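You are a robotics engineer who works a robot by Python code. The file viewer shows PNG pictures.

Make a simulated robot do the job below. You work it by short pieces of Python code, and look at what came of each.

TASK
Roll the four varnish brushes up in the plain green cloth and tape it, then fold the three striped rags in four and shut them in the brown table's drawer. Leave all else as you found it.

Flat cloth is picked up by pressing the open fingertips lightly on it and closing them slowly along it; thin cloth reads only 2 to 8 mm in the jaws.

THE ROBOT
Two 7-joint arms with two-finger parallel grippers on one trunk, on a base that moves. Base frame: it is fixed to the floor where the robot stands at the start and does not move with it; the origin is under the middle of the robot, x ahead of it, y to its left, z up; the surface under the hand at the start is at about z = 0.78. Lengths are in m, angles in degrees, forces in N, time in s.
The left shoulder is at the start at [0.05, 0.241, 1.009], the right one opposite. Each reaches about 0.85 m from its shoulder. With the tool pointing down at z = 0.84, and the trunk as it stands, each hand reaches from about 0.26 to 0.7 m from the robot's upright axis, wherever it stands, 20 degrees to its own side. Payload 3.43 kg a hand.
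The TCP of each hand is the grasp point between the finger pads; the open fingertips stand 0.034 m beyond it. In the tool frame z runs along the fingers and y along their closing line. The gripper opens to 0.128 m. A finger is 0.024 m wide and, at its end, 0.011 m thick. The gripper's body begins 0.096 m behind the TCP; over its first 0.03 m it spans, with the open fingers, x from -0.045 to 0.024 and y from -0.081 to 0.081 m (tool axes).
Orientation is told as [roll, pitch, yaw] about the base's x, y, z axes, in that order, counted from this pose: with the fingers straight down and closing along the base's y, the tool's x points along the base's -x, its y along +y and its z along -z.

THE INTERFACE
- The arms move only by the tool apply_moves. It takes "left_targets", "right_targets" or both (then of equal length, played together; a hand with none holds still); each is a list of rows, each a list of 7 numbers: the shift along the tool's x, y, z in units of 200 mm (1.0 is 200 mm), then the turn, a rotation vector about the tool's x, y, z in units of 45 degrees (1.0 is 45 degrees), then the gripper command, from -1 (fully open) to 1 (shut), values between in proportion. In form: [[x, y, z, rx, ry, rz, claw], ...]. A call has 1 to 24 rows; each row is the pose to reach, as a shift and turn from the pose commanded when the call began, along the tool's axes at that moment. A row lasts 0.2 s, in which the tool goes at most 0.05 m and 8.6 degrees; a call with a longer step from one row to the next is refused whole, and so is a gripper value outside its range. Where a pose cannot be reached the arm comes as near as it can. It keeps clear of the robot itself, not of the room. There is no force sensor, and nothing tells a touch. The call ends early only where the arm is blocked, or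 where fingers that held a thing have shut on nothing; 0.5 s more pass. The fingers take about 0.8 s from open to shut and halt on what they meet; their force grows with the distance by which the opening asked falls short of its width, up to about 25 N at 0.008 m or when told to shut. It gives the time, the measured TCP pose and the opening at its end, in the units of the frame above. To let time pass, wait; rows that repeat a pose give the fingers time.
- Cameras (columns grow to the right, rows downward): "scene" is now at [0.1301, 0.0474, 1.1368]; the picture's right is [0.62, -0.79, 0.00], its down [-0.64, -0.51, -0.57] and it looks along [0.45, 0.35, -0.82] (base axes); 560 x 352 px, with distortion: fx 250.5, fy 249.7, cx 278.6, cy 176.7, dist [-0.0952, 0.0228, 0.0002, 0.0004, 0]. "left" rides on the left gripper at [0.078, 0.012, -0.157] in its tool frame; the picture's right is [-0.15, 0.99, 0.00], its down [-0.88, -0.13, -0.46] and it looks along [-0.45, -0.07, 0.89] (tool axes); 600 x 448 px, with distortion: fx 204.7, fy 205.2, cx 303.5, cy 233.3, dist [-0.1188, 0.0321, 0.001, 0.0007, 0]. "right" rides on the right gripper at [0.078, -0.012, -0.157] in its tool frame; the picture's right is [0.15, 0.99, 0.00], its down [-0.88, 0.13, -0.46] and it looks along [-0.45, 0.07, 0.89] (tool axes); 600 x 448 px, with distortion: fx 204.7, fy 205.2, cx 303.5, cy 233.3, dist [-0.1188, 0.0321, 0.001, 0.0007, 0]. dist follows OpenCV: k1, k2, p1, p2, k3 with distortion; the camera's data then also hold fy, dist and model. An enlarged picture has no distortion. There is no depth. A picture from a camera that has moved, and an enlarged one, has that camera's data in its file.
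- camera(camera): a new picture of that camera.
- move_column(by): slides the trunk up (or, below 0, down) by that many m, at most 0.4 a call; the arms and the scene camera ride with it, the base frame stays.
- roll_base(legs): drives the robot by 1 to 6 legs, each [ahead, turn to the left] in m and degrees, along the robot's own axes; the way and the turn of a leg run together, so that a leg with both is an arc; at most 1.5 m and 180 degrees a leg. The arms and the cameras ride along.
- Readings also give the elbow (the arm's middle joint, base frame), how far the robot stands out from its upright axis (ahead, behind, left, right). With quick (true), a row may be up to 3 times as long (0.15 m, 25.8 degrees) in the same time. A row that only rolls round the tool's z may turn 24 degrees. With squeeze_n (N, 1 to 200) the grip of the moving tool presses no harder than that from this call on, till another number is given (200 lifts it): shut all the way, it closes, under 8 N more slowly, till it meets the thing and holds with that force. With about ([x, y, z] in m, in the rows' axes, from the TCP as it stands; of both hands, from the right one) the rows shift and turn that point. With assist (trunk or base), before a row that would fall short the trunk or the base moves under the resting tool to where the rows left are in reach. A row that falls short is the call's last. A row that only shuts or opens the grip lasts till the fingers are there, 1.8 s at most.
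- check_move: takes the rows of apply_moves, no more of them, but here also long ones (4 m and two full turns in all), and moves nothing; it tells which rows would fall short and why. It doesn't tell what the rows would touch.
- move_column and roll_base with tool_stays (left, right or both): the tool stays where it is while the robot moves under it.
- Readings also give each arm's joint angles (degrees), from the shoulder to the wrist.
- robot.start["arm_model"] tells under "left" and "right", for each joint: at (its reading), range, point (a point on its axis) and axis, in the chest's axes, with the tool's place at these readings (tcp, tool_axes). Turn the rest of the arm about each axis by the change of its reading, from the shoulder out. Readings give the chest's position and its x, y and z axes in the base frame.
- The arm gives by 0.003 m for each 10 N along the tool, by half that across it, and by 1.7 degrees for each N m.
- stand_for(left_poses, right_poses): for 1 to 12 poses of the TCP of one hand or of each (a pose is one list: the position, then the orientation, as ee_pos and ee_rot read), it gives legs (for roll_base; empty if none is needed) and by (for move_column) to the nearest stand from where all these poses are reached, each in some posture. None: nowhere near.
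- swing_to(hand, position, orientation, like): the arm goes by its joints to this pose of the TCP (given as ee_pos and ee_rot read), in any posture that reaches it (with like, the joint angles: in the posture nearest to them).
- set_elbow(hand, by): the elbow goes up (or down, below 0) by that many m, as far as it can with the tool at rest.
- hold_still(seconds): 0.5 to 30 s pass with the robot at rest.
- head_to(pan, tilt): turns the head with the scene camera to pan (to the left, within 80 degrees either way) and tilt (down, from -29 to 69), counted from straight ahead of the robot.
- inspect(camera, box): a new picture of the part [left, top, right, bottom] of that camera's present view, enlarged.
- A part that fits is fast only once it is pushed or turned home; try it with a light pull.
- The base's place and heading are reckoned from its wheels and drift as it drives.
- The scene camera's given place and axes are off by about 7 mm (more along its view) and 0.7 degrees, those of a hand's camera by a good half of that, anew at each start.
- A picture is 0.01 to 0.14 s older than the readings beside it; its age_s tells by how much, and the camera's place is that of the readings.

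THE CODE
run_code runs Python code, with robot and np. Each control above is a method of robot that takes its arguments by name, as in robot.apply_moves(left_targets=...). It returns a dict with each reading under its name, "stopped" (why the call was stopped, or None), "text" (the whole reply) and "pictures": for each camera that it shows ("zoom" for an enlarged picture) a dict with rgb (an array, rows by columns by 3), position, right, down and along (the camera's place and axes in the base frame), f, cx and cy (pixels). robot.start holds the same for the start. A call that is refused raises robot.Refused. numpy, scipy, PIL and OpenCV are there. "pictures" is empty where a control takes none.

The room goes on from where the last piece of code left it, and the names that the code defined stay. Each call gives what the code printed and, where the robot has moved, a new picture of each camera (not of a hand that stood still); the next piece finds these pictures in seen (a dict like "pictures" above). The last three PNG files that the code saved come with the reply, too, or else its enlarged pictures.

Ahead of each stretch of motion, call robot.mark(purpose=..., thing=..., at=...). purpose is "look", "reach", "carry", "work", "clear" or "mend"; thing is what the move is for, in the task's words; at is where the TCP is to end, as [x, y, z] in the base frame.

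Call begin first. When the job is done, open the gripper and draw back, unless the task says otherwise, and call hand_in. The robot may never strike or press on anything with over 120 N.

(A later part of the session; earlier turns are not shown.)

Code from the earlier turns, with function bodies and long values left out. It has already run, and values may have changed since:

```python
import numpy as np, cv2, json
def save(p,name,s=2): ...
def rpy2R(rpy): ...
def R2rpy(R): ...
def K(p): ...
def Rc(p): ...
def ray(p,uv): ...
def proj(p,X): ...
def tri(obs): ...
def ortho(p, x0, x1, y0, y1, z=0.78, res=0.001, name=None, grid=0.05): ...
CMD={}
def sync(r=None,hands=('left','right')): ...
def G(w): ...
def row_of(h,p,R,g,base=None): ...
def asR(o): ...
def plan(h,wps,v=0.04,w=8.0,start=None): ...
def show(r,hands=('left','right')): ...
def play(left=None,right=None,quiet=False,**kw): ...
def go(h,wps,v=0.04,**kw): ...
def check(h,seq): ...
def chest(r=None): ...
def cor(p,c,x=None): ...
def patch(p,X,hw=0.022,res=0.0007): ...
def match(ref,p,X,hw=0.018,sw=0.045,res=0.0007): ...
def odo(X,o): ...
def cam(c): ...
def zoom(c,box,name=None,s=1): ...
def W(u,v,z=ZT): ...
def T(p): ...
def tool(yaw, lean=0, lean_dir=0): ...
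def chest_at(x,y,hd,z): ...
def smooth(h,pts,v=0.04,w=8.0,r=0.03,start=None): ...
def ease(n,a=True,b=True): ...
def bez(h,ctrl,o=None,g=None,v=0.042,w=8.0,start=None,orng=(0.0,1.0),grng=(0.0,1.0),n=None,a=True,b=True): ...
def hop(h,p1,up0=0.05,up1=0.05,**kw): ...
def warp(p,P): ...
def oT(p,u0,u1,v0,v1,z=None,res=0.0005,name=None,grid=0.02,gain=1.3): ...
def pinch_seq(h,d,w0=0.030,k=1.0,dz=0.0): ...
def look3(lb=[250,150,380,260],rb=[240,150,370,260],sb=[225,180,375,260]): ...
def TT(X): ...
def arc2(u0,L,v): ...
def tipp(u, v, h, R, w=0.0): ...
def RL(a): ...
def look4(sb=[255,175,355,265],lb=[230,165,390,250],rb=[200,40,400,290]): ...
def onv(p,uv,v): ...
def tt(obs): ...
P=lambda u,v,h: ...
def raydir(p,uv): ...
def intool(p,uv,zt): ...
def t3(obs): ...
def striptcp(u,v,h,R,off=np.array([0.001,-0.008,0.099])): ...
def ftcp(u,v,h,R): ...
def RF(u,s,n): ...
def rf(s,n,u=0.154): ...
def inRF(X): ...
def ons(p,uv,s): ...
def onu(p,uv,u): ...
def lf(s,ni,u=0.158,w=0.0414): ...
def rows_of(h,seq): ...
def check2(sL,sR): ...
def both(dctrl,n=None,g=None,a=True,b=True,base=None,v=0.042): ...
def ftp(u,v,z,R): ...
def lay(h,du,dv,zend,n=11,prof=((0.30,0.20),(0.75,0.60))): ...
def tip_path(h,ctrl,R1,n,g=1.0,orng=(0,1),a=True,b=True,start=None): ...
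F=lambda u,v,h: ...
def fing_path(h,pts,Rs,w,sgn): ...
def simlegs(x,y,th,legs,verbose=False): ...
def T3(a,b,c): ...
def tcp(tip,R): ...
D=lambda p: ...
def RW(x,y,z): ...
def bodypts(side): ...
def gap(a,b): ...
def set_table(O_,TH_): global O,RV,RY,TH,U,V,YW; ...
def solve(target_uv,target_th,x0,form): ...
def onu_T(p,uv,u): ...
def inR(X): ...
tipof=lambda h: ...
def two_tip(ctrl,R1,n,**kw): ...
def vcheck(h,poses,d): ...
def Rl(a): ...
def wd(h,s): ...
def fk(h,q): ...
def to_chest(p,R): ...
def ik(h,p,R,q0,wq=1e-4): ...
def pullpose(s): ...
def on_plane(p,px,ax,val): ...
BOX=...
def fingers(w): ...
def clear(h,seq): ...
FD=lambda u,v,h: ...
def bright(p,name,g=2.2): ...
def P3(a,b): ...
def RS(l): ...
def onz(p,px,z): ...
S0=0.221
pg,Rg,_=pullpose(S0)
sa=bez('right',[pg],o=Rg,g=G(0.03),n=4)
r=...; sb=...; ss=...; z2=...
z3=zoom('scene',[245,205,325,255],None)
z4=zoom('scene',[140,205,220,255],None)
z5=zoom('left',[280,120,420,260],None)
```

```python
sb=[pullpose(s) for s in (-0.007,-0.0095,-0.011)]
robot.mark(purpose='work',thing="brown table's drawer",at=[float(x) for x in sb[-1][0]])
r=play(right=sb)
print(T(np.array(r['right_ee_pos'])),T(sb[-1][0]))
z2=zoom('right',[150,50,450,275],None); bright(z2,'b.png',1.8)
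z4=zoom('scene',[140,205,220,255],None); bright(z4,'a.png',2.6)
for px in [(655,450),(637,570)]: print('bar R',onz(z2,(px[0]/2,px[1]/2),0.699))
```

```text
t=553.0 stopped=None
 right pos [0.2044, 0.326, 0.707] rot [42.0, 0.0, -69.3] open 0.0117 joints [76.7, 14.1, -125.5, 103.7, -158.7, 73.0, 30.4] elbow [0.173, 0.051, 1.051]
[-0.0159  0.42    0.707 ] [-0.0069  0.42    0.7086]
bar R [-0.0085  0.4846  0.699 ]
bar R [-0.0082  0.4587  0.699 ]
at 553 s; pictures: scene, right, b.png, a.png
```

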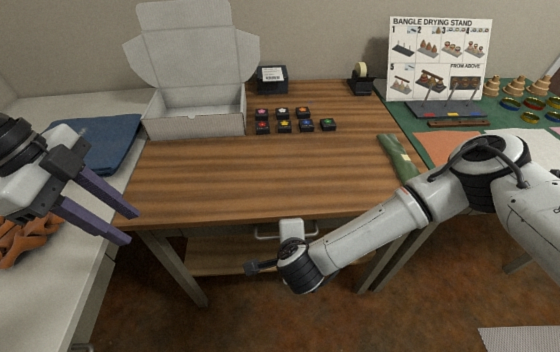

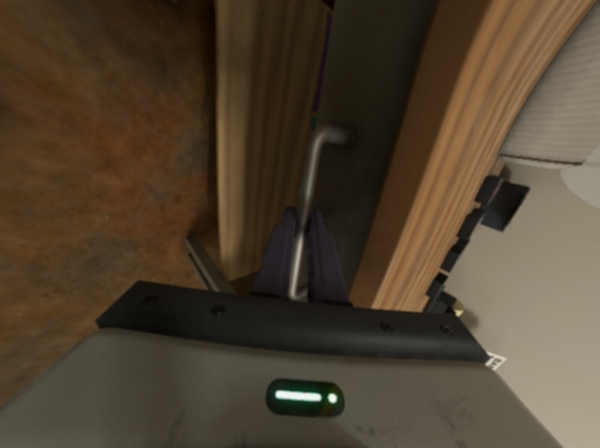

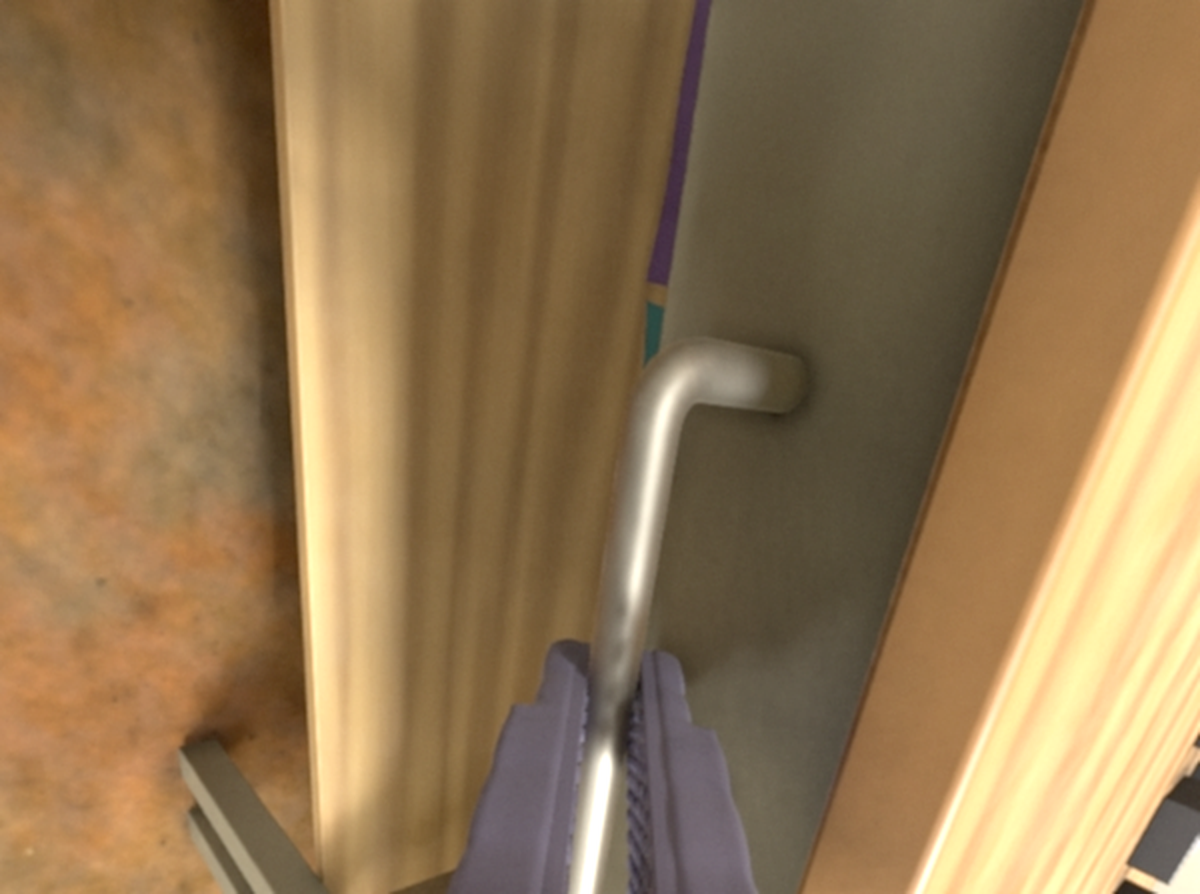

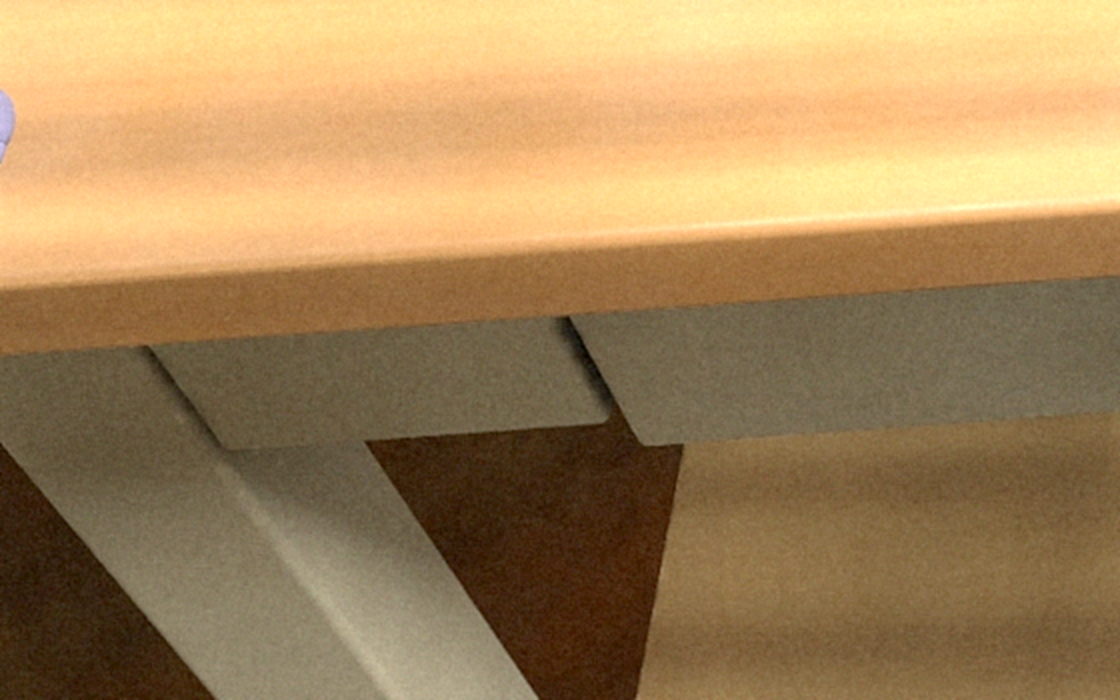

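```python
for k in ('front','wl','wr','floor'): BOX.pop(k,None)
BOX['front']=(0.031,0.05,0.137,0.705,0.652,0.755)
p0_,R0_,_=pullpose(-0.001)
rel=[(pullpose(-0.004)[0],R0_,1.0),(p0_,R0_,G(0.028)),(p0_,R0_,G(0.028))]
endR=W(-0.135,0.37,0.83)
out=bez('right',[p0_-0.085*R0_[:,2],p0_-0.12*R0_[:,2],endR],o=Rl(15),g=-1.0,start=rel[-1],n=10,orng=(0.25,1.0),grng=(0.35,0.95))
for s in out: print(np.round(T(s[0]),3),round(s[2],2),round(wd('right',s),3),clear('right',[s]))
print(vcheck('right',rel+out,0))
pl,Rl_,gl=CMD['left']
outL=[(pl,Rl_,gl+(-1-gl)*min(1,max(0,(i-2)/5))) for i in range(len(out))]
print(clear('left',outL))
```

```text
[-0.024  0.42   0.717] 0.56 0.397 {'slab': 13, 'front': 13}
[-0.035  0.42   0.728] 0.56 0.383 {'slab': 14, 'front': 24}
[-0.049  0.42   0.743] 0.56 0.366 {'slab': 21, 'front': 38}
[-0.064  0.418  0.759] 0.5 0.349 {'slab': 23, 'front': 52}
[-0.079  0.415  0.775] 0.17 0.333 {'slab': 29, 'front': 61}
[-0.095  0.409  0.791] -0.16 0.318 {'slab': 36, 'front': 73}
[-0.109  0.399  0.805] -0.47 0.306 {'slab': 45}
[-0.12   0.388  0.816] -0.75 0.297 {'slab': 53}
[-0.129  0.378  0.825] -0.97 0.29 {'slab': 58}
[-0.135  0.37   0.83 ] -1.0 0.287 {'slab': 64}
every row is in reach
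{}
at 553 s; pictures: scene
```

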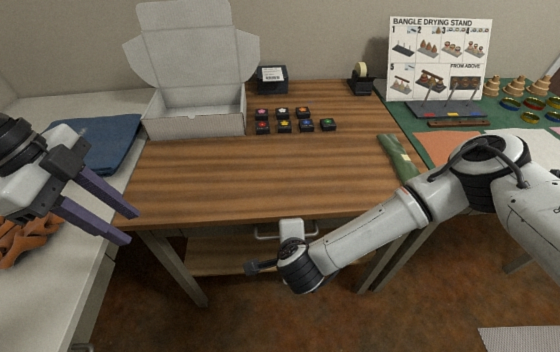

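```python
robot.mark(purpose='clear',thing='drawer handle',at=[float(x) for x in endR])
r=play(right=[(pullpose(-0.003)[0],R0_,1.0),(p0_,R0_,G(0.028)),(p0_,R0_,G(0.028))])
if r['right_opening']>0.022:
    r=play(right=out,left=outL)
z1=zoom('scene',[140,190,400,290],None); bright(z1,'a.png',2.2)
z2=zoom('scene',[350,110,460,210],None); bright(z2,'b.png',1.7)
from PIL import Image
Image.fromarray(cam('scene')['rgb']).resize((1120,704),Image.LANCZOS).save('s.png')
```

```text
t=554.1 stopped=None
 right pos [0.2034, 0.3257, 0.7083] rot [43.0, -0.1, -69.8] open 0.0278 joints [76.3, 13.9, -125.5, 104.1, -159.8, 74.7, 31.2] elbow [0.172, 0.052, 1.049]
t=556.6 stopped=None
 left pos [0.0245, 0.5691, 0.95] rot [0.0, -20.2, -69.9] open 0.1281 joints [96.8, 70.2, -90.1, 117.9, 108.8, -79.7, -43.4] elbow [-0.278, 0.765, 1.146]
 right pos [0.1107, 0.2372, 0.8293] rot [15.0, -0.1, -69.4] open 0.1260 joints [93.2, 32.4, -110.0, 131.7, -115.4, 77.9, 13.9] elbow [0.184, -0.041, 1.14]
at 557 s; pictures: scene, right, left, a.png, b.png, s.png
```

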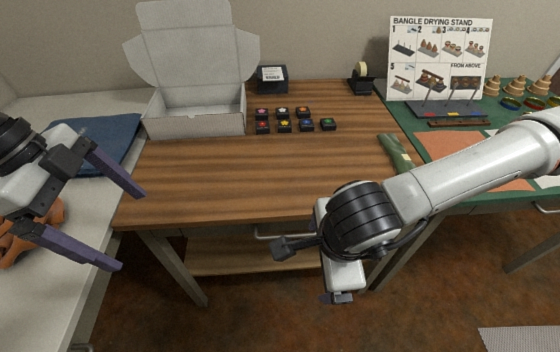

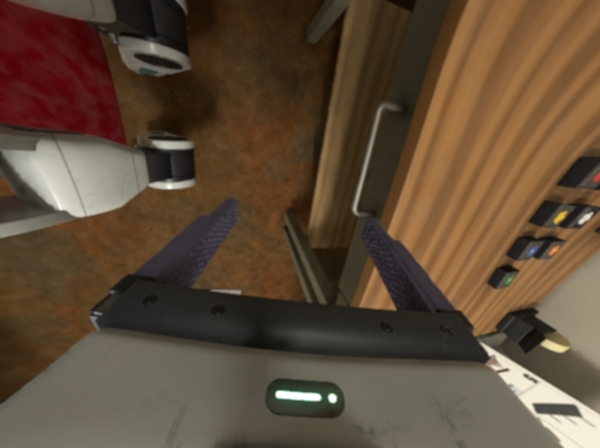

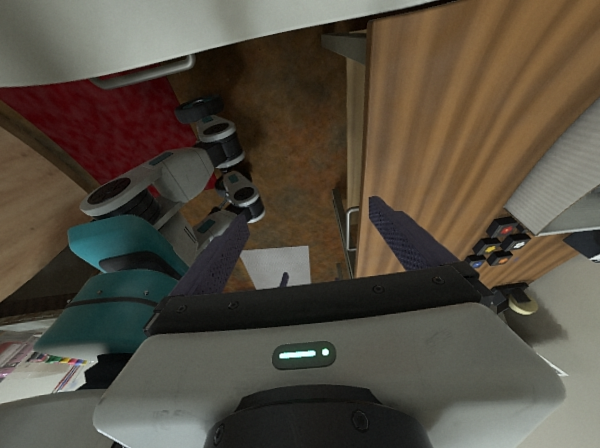

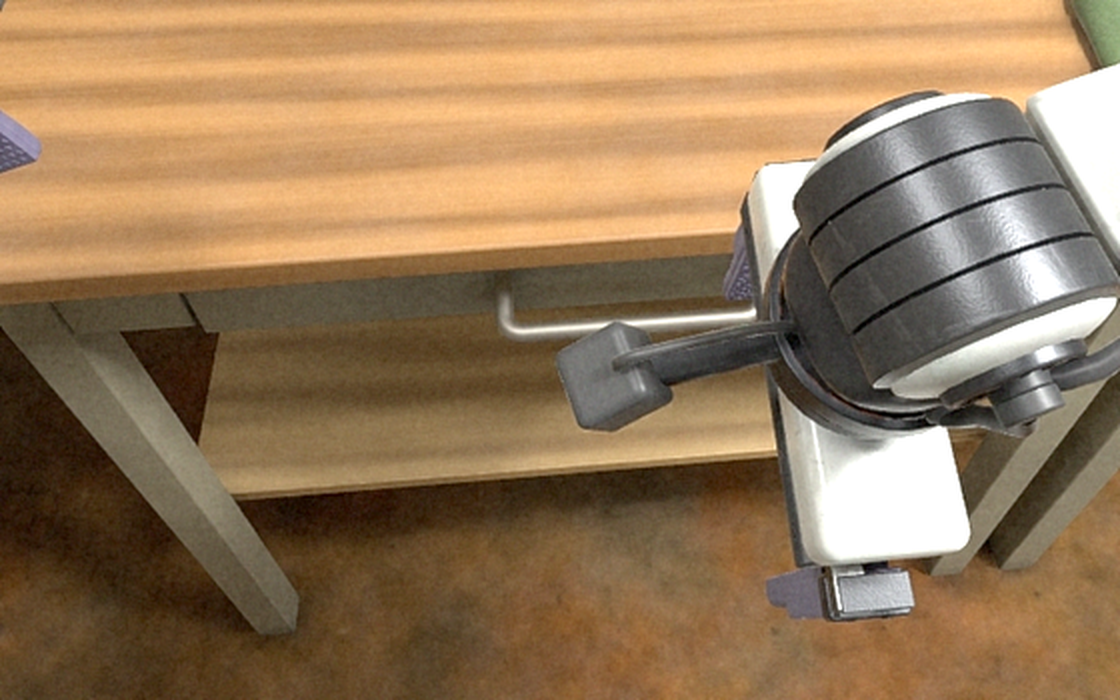

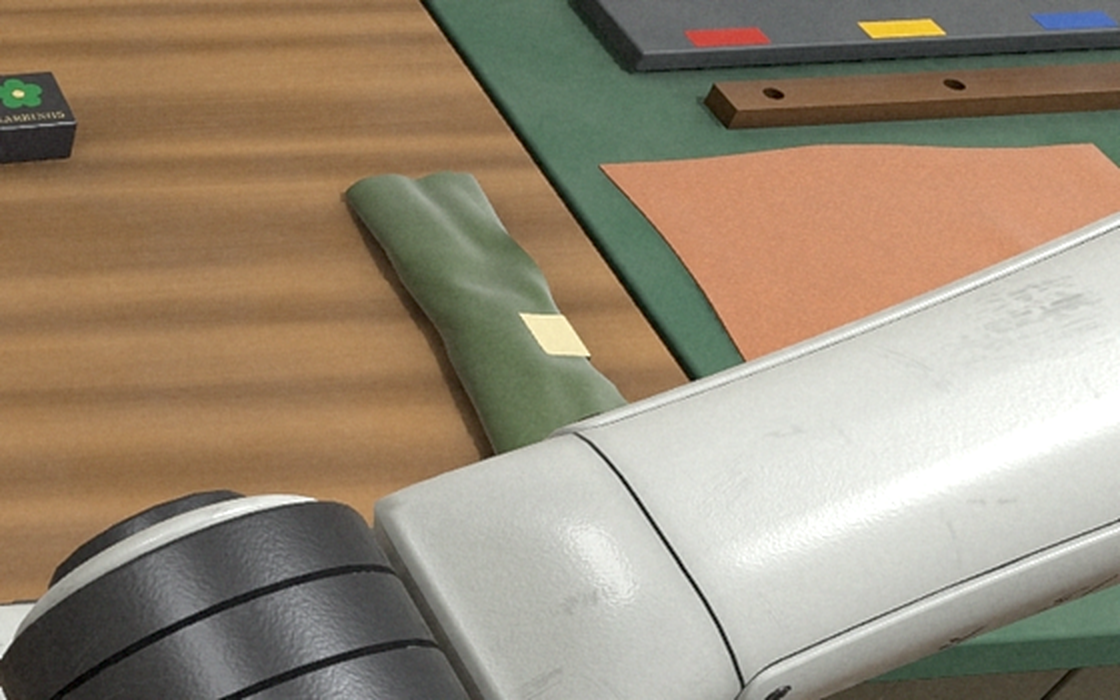

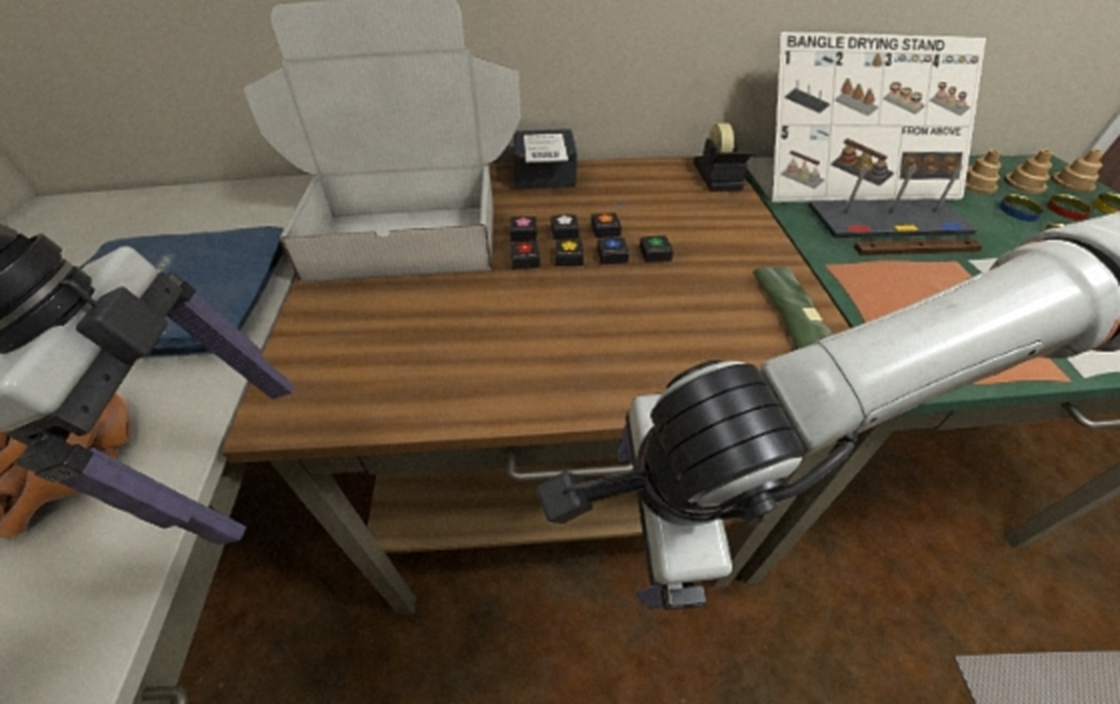

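```python
z2=zoom('right',[310,80,470,240],None); bright(z2,'a.png',1.9)
import numpy as np
def proj(p,X):
    d=np.array(X)-np.array(p['position']); 
    return (p['cx']+p['f']*(d@np.array(p['right']))/(d@np.array(p['along'])), p['cy']+p['f']*(d@np.array(p['down']))/(d@np.array(p['along'])))
from PIL import ImageDraw
im=Image.open('a.png').convert('RGB'); dr=ImageDraw.Draw(im)
for v in (0.36,0.39,0.42,0.45,0.48):
    x,y=proj(z2,W(-0.009,v,0.6991)); dr.ellipse([2*x-3,2*y-3,2*x+3,2*y+3],fill=(255,0,0))
im.save('a.png')
Image.fromarray(robot.start['pictures']['scene']['rgb']).resize((1120,704),Image.LANCZOS).save('b.png')
z3=zoom('scene',[370,135,430,180],None); bright(z3,'c.png',1.7)
```

```text
at 557 s; pictures: a.png, b.png, c.png
```

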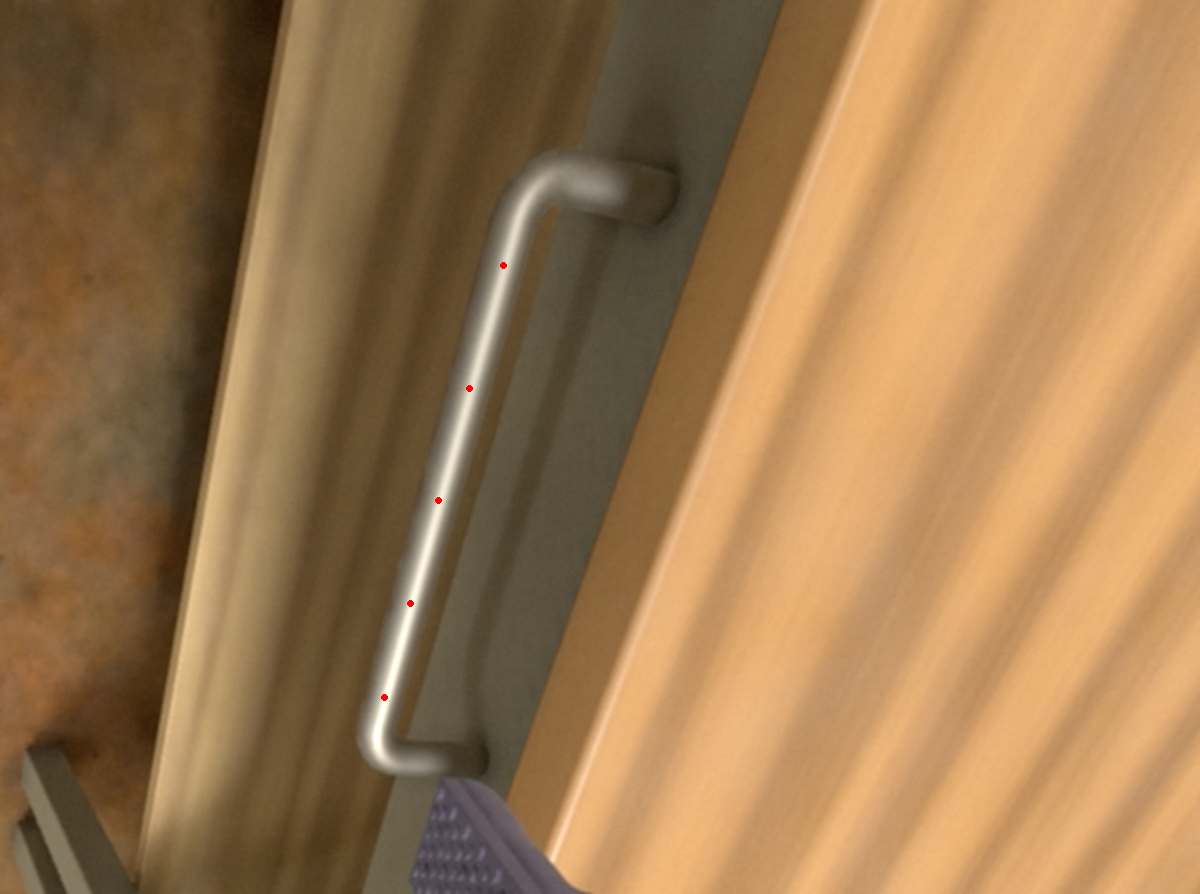

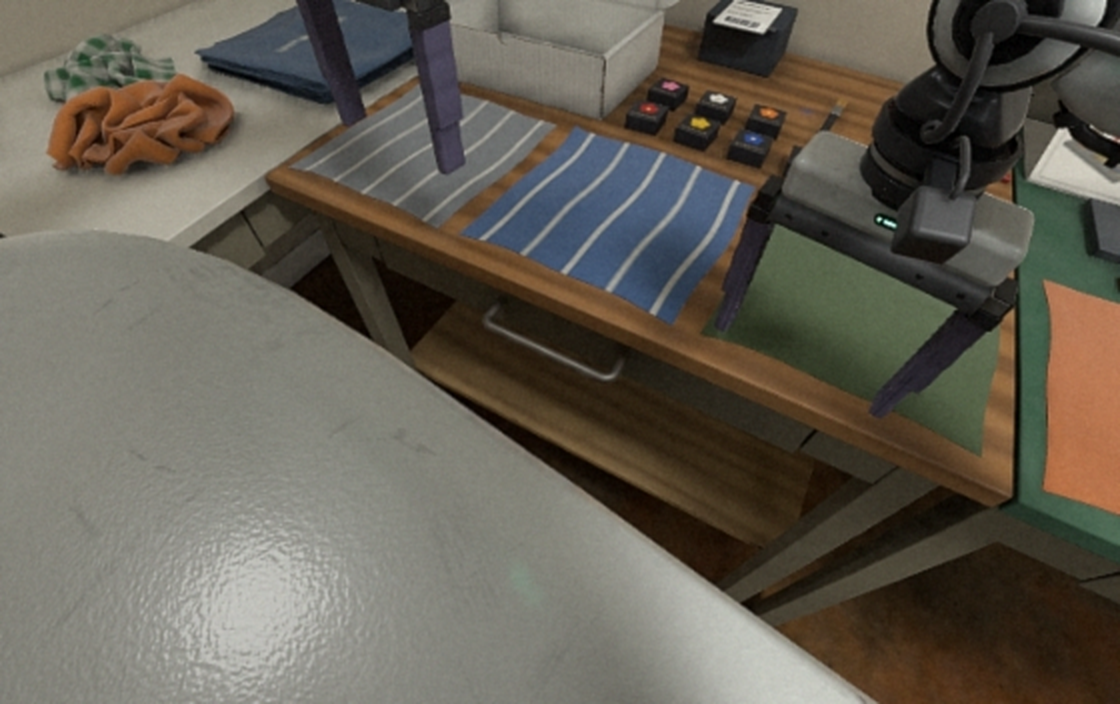

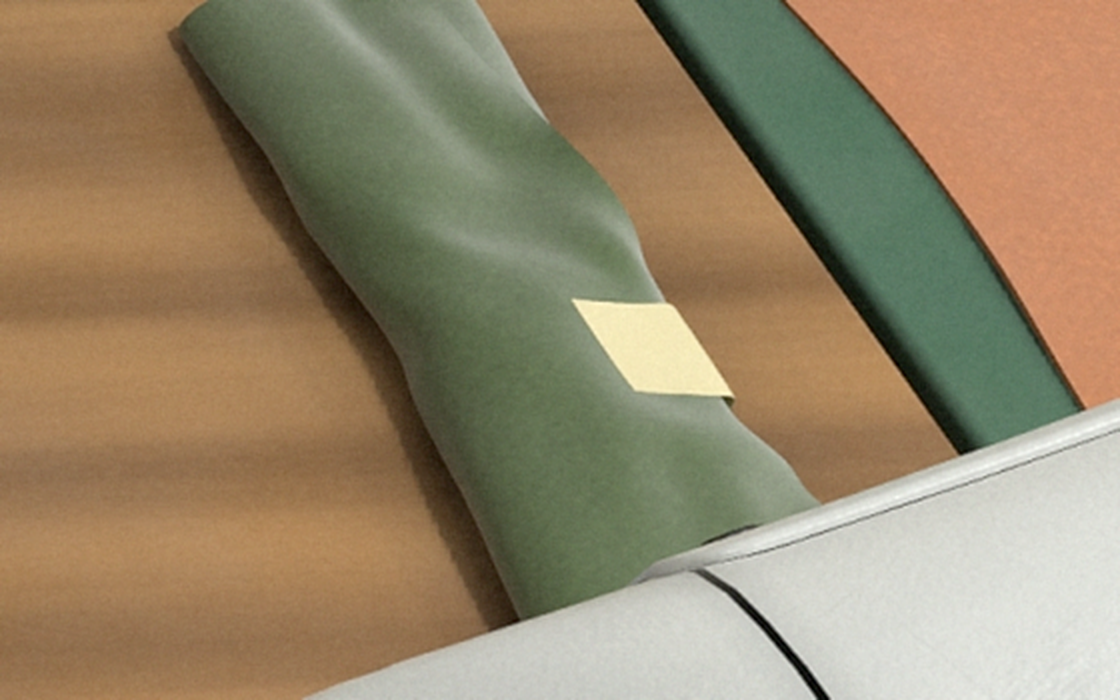

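Request:
hand_in()

```text
Handed in.
```

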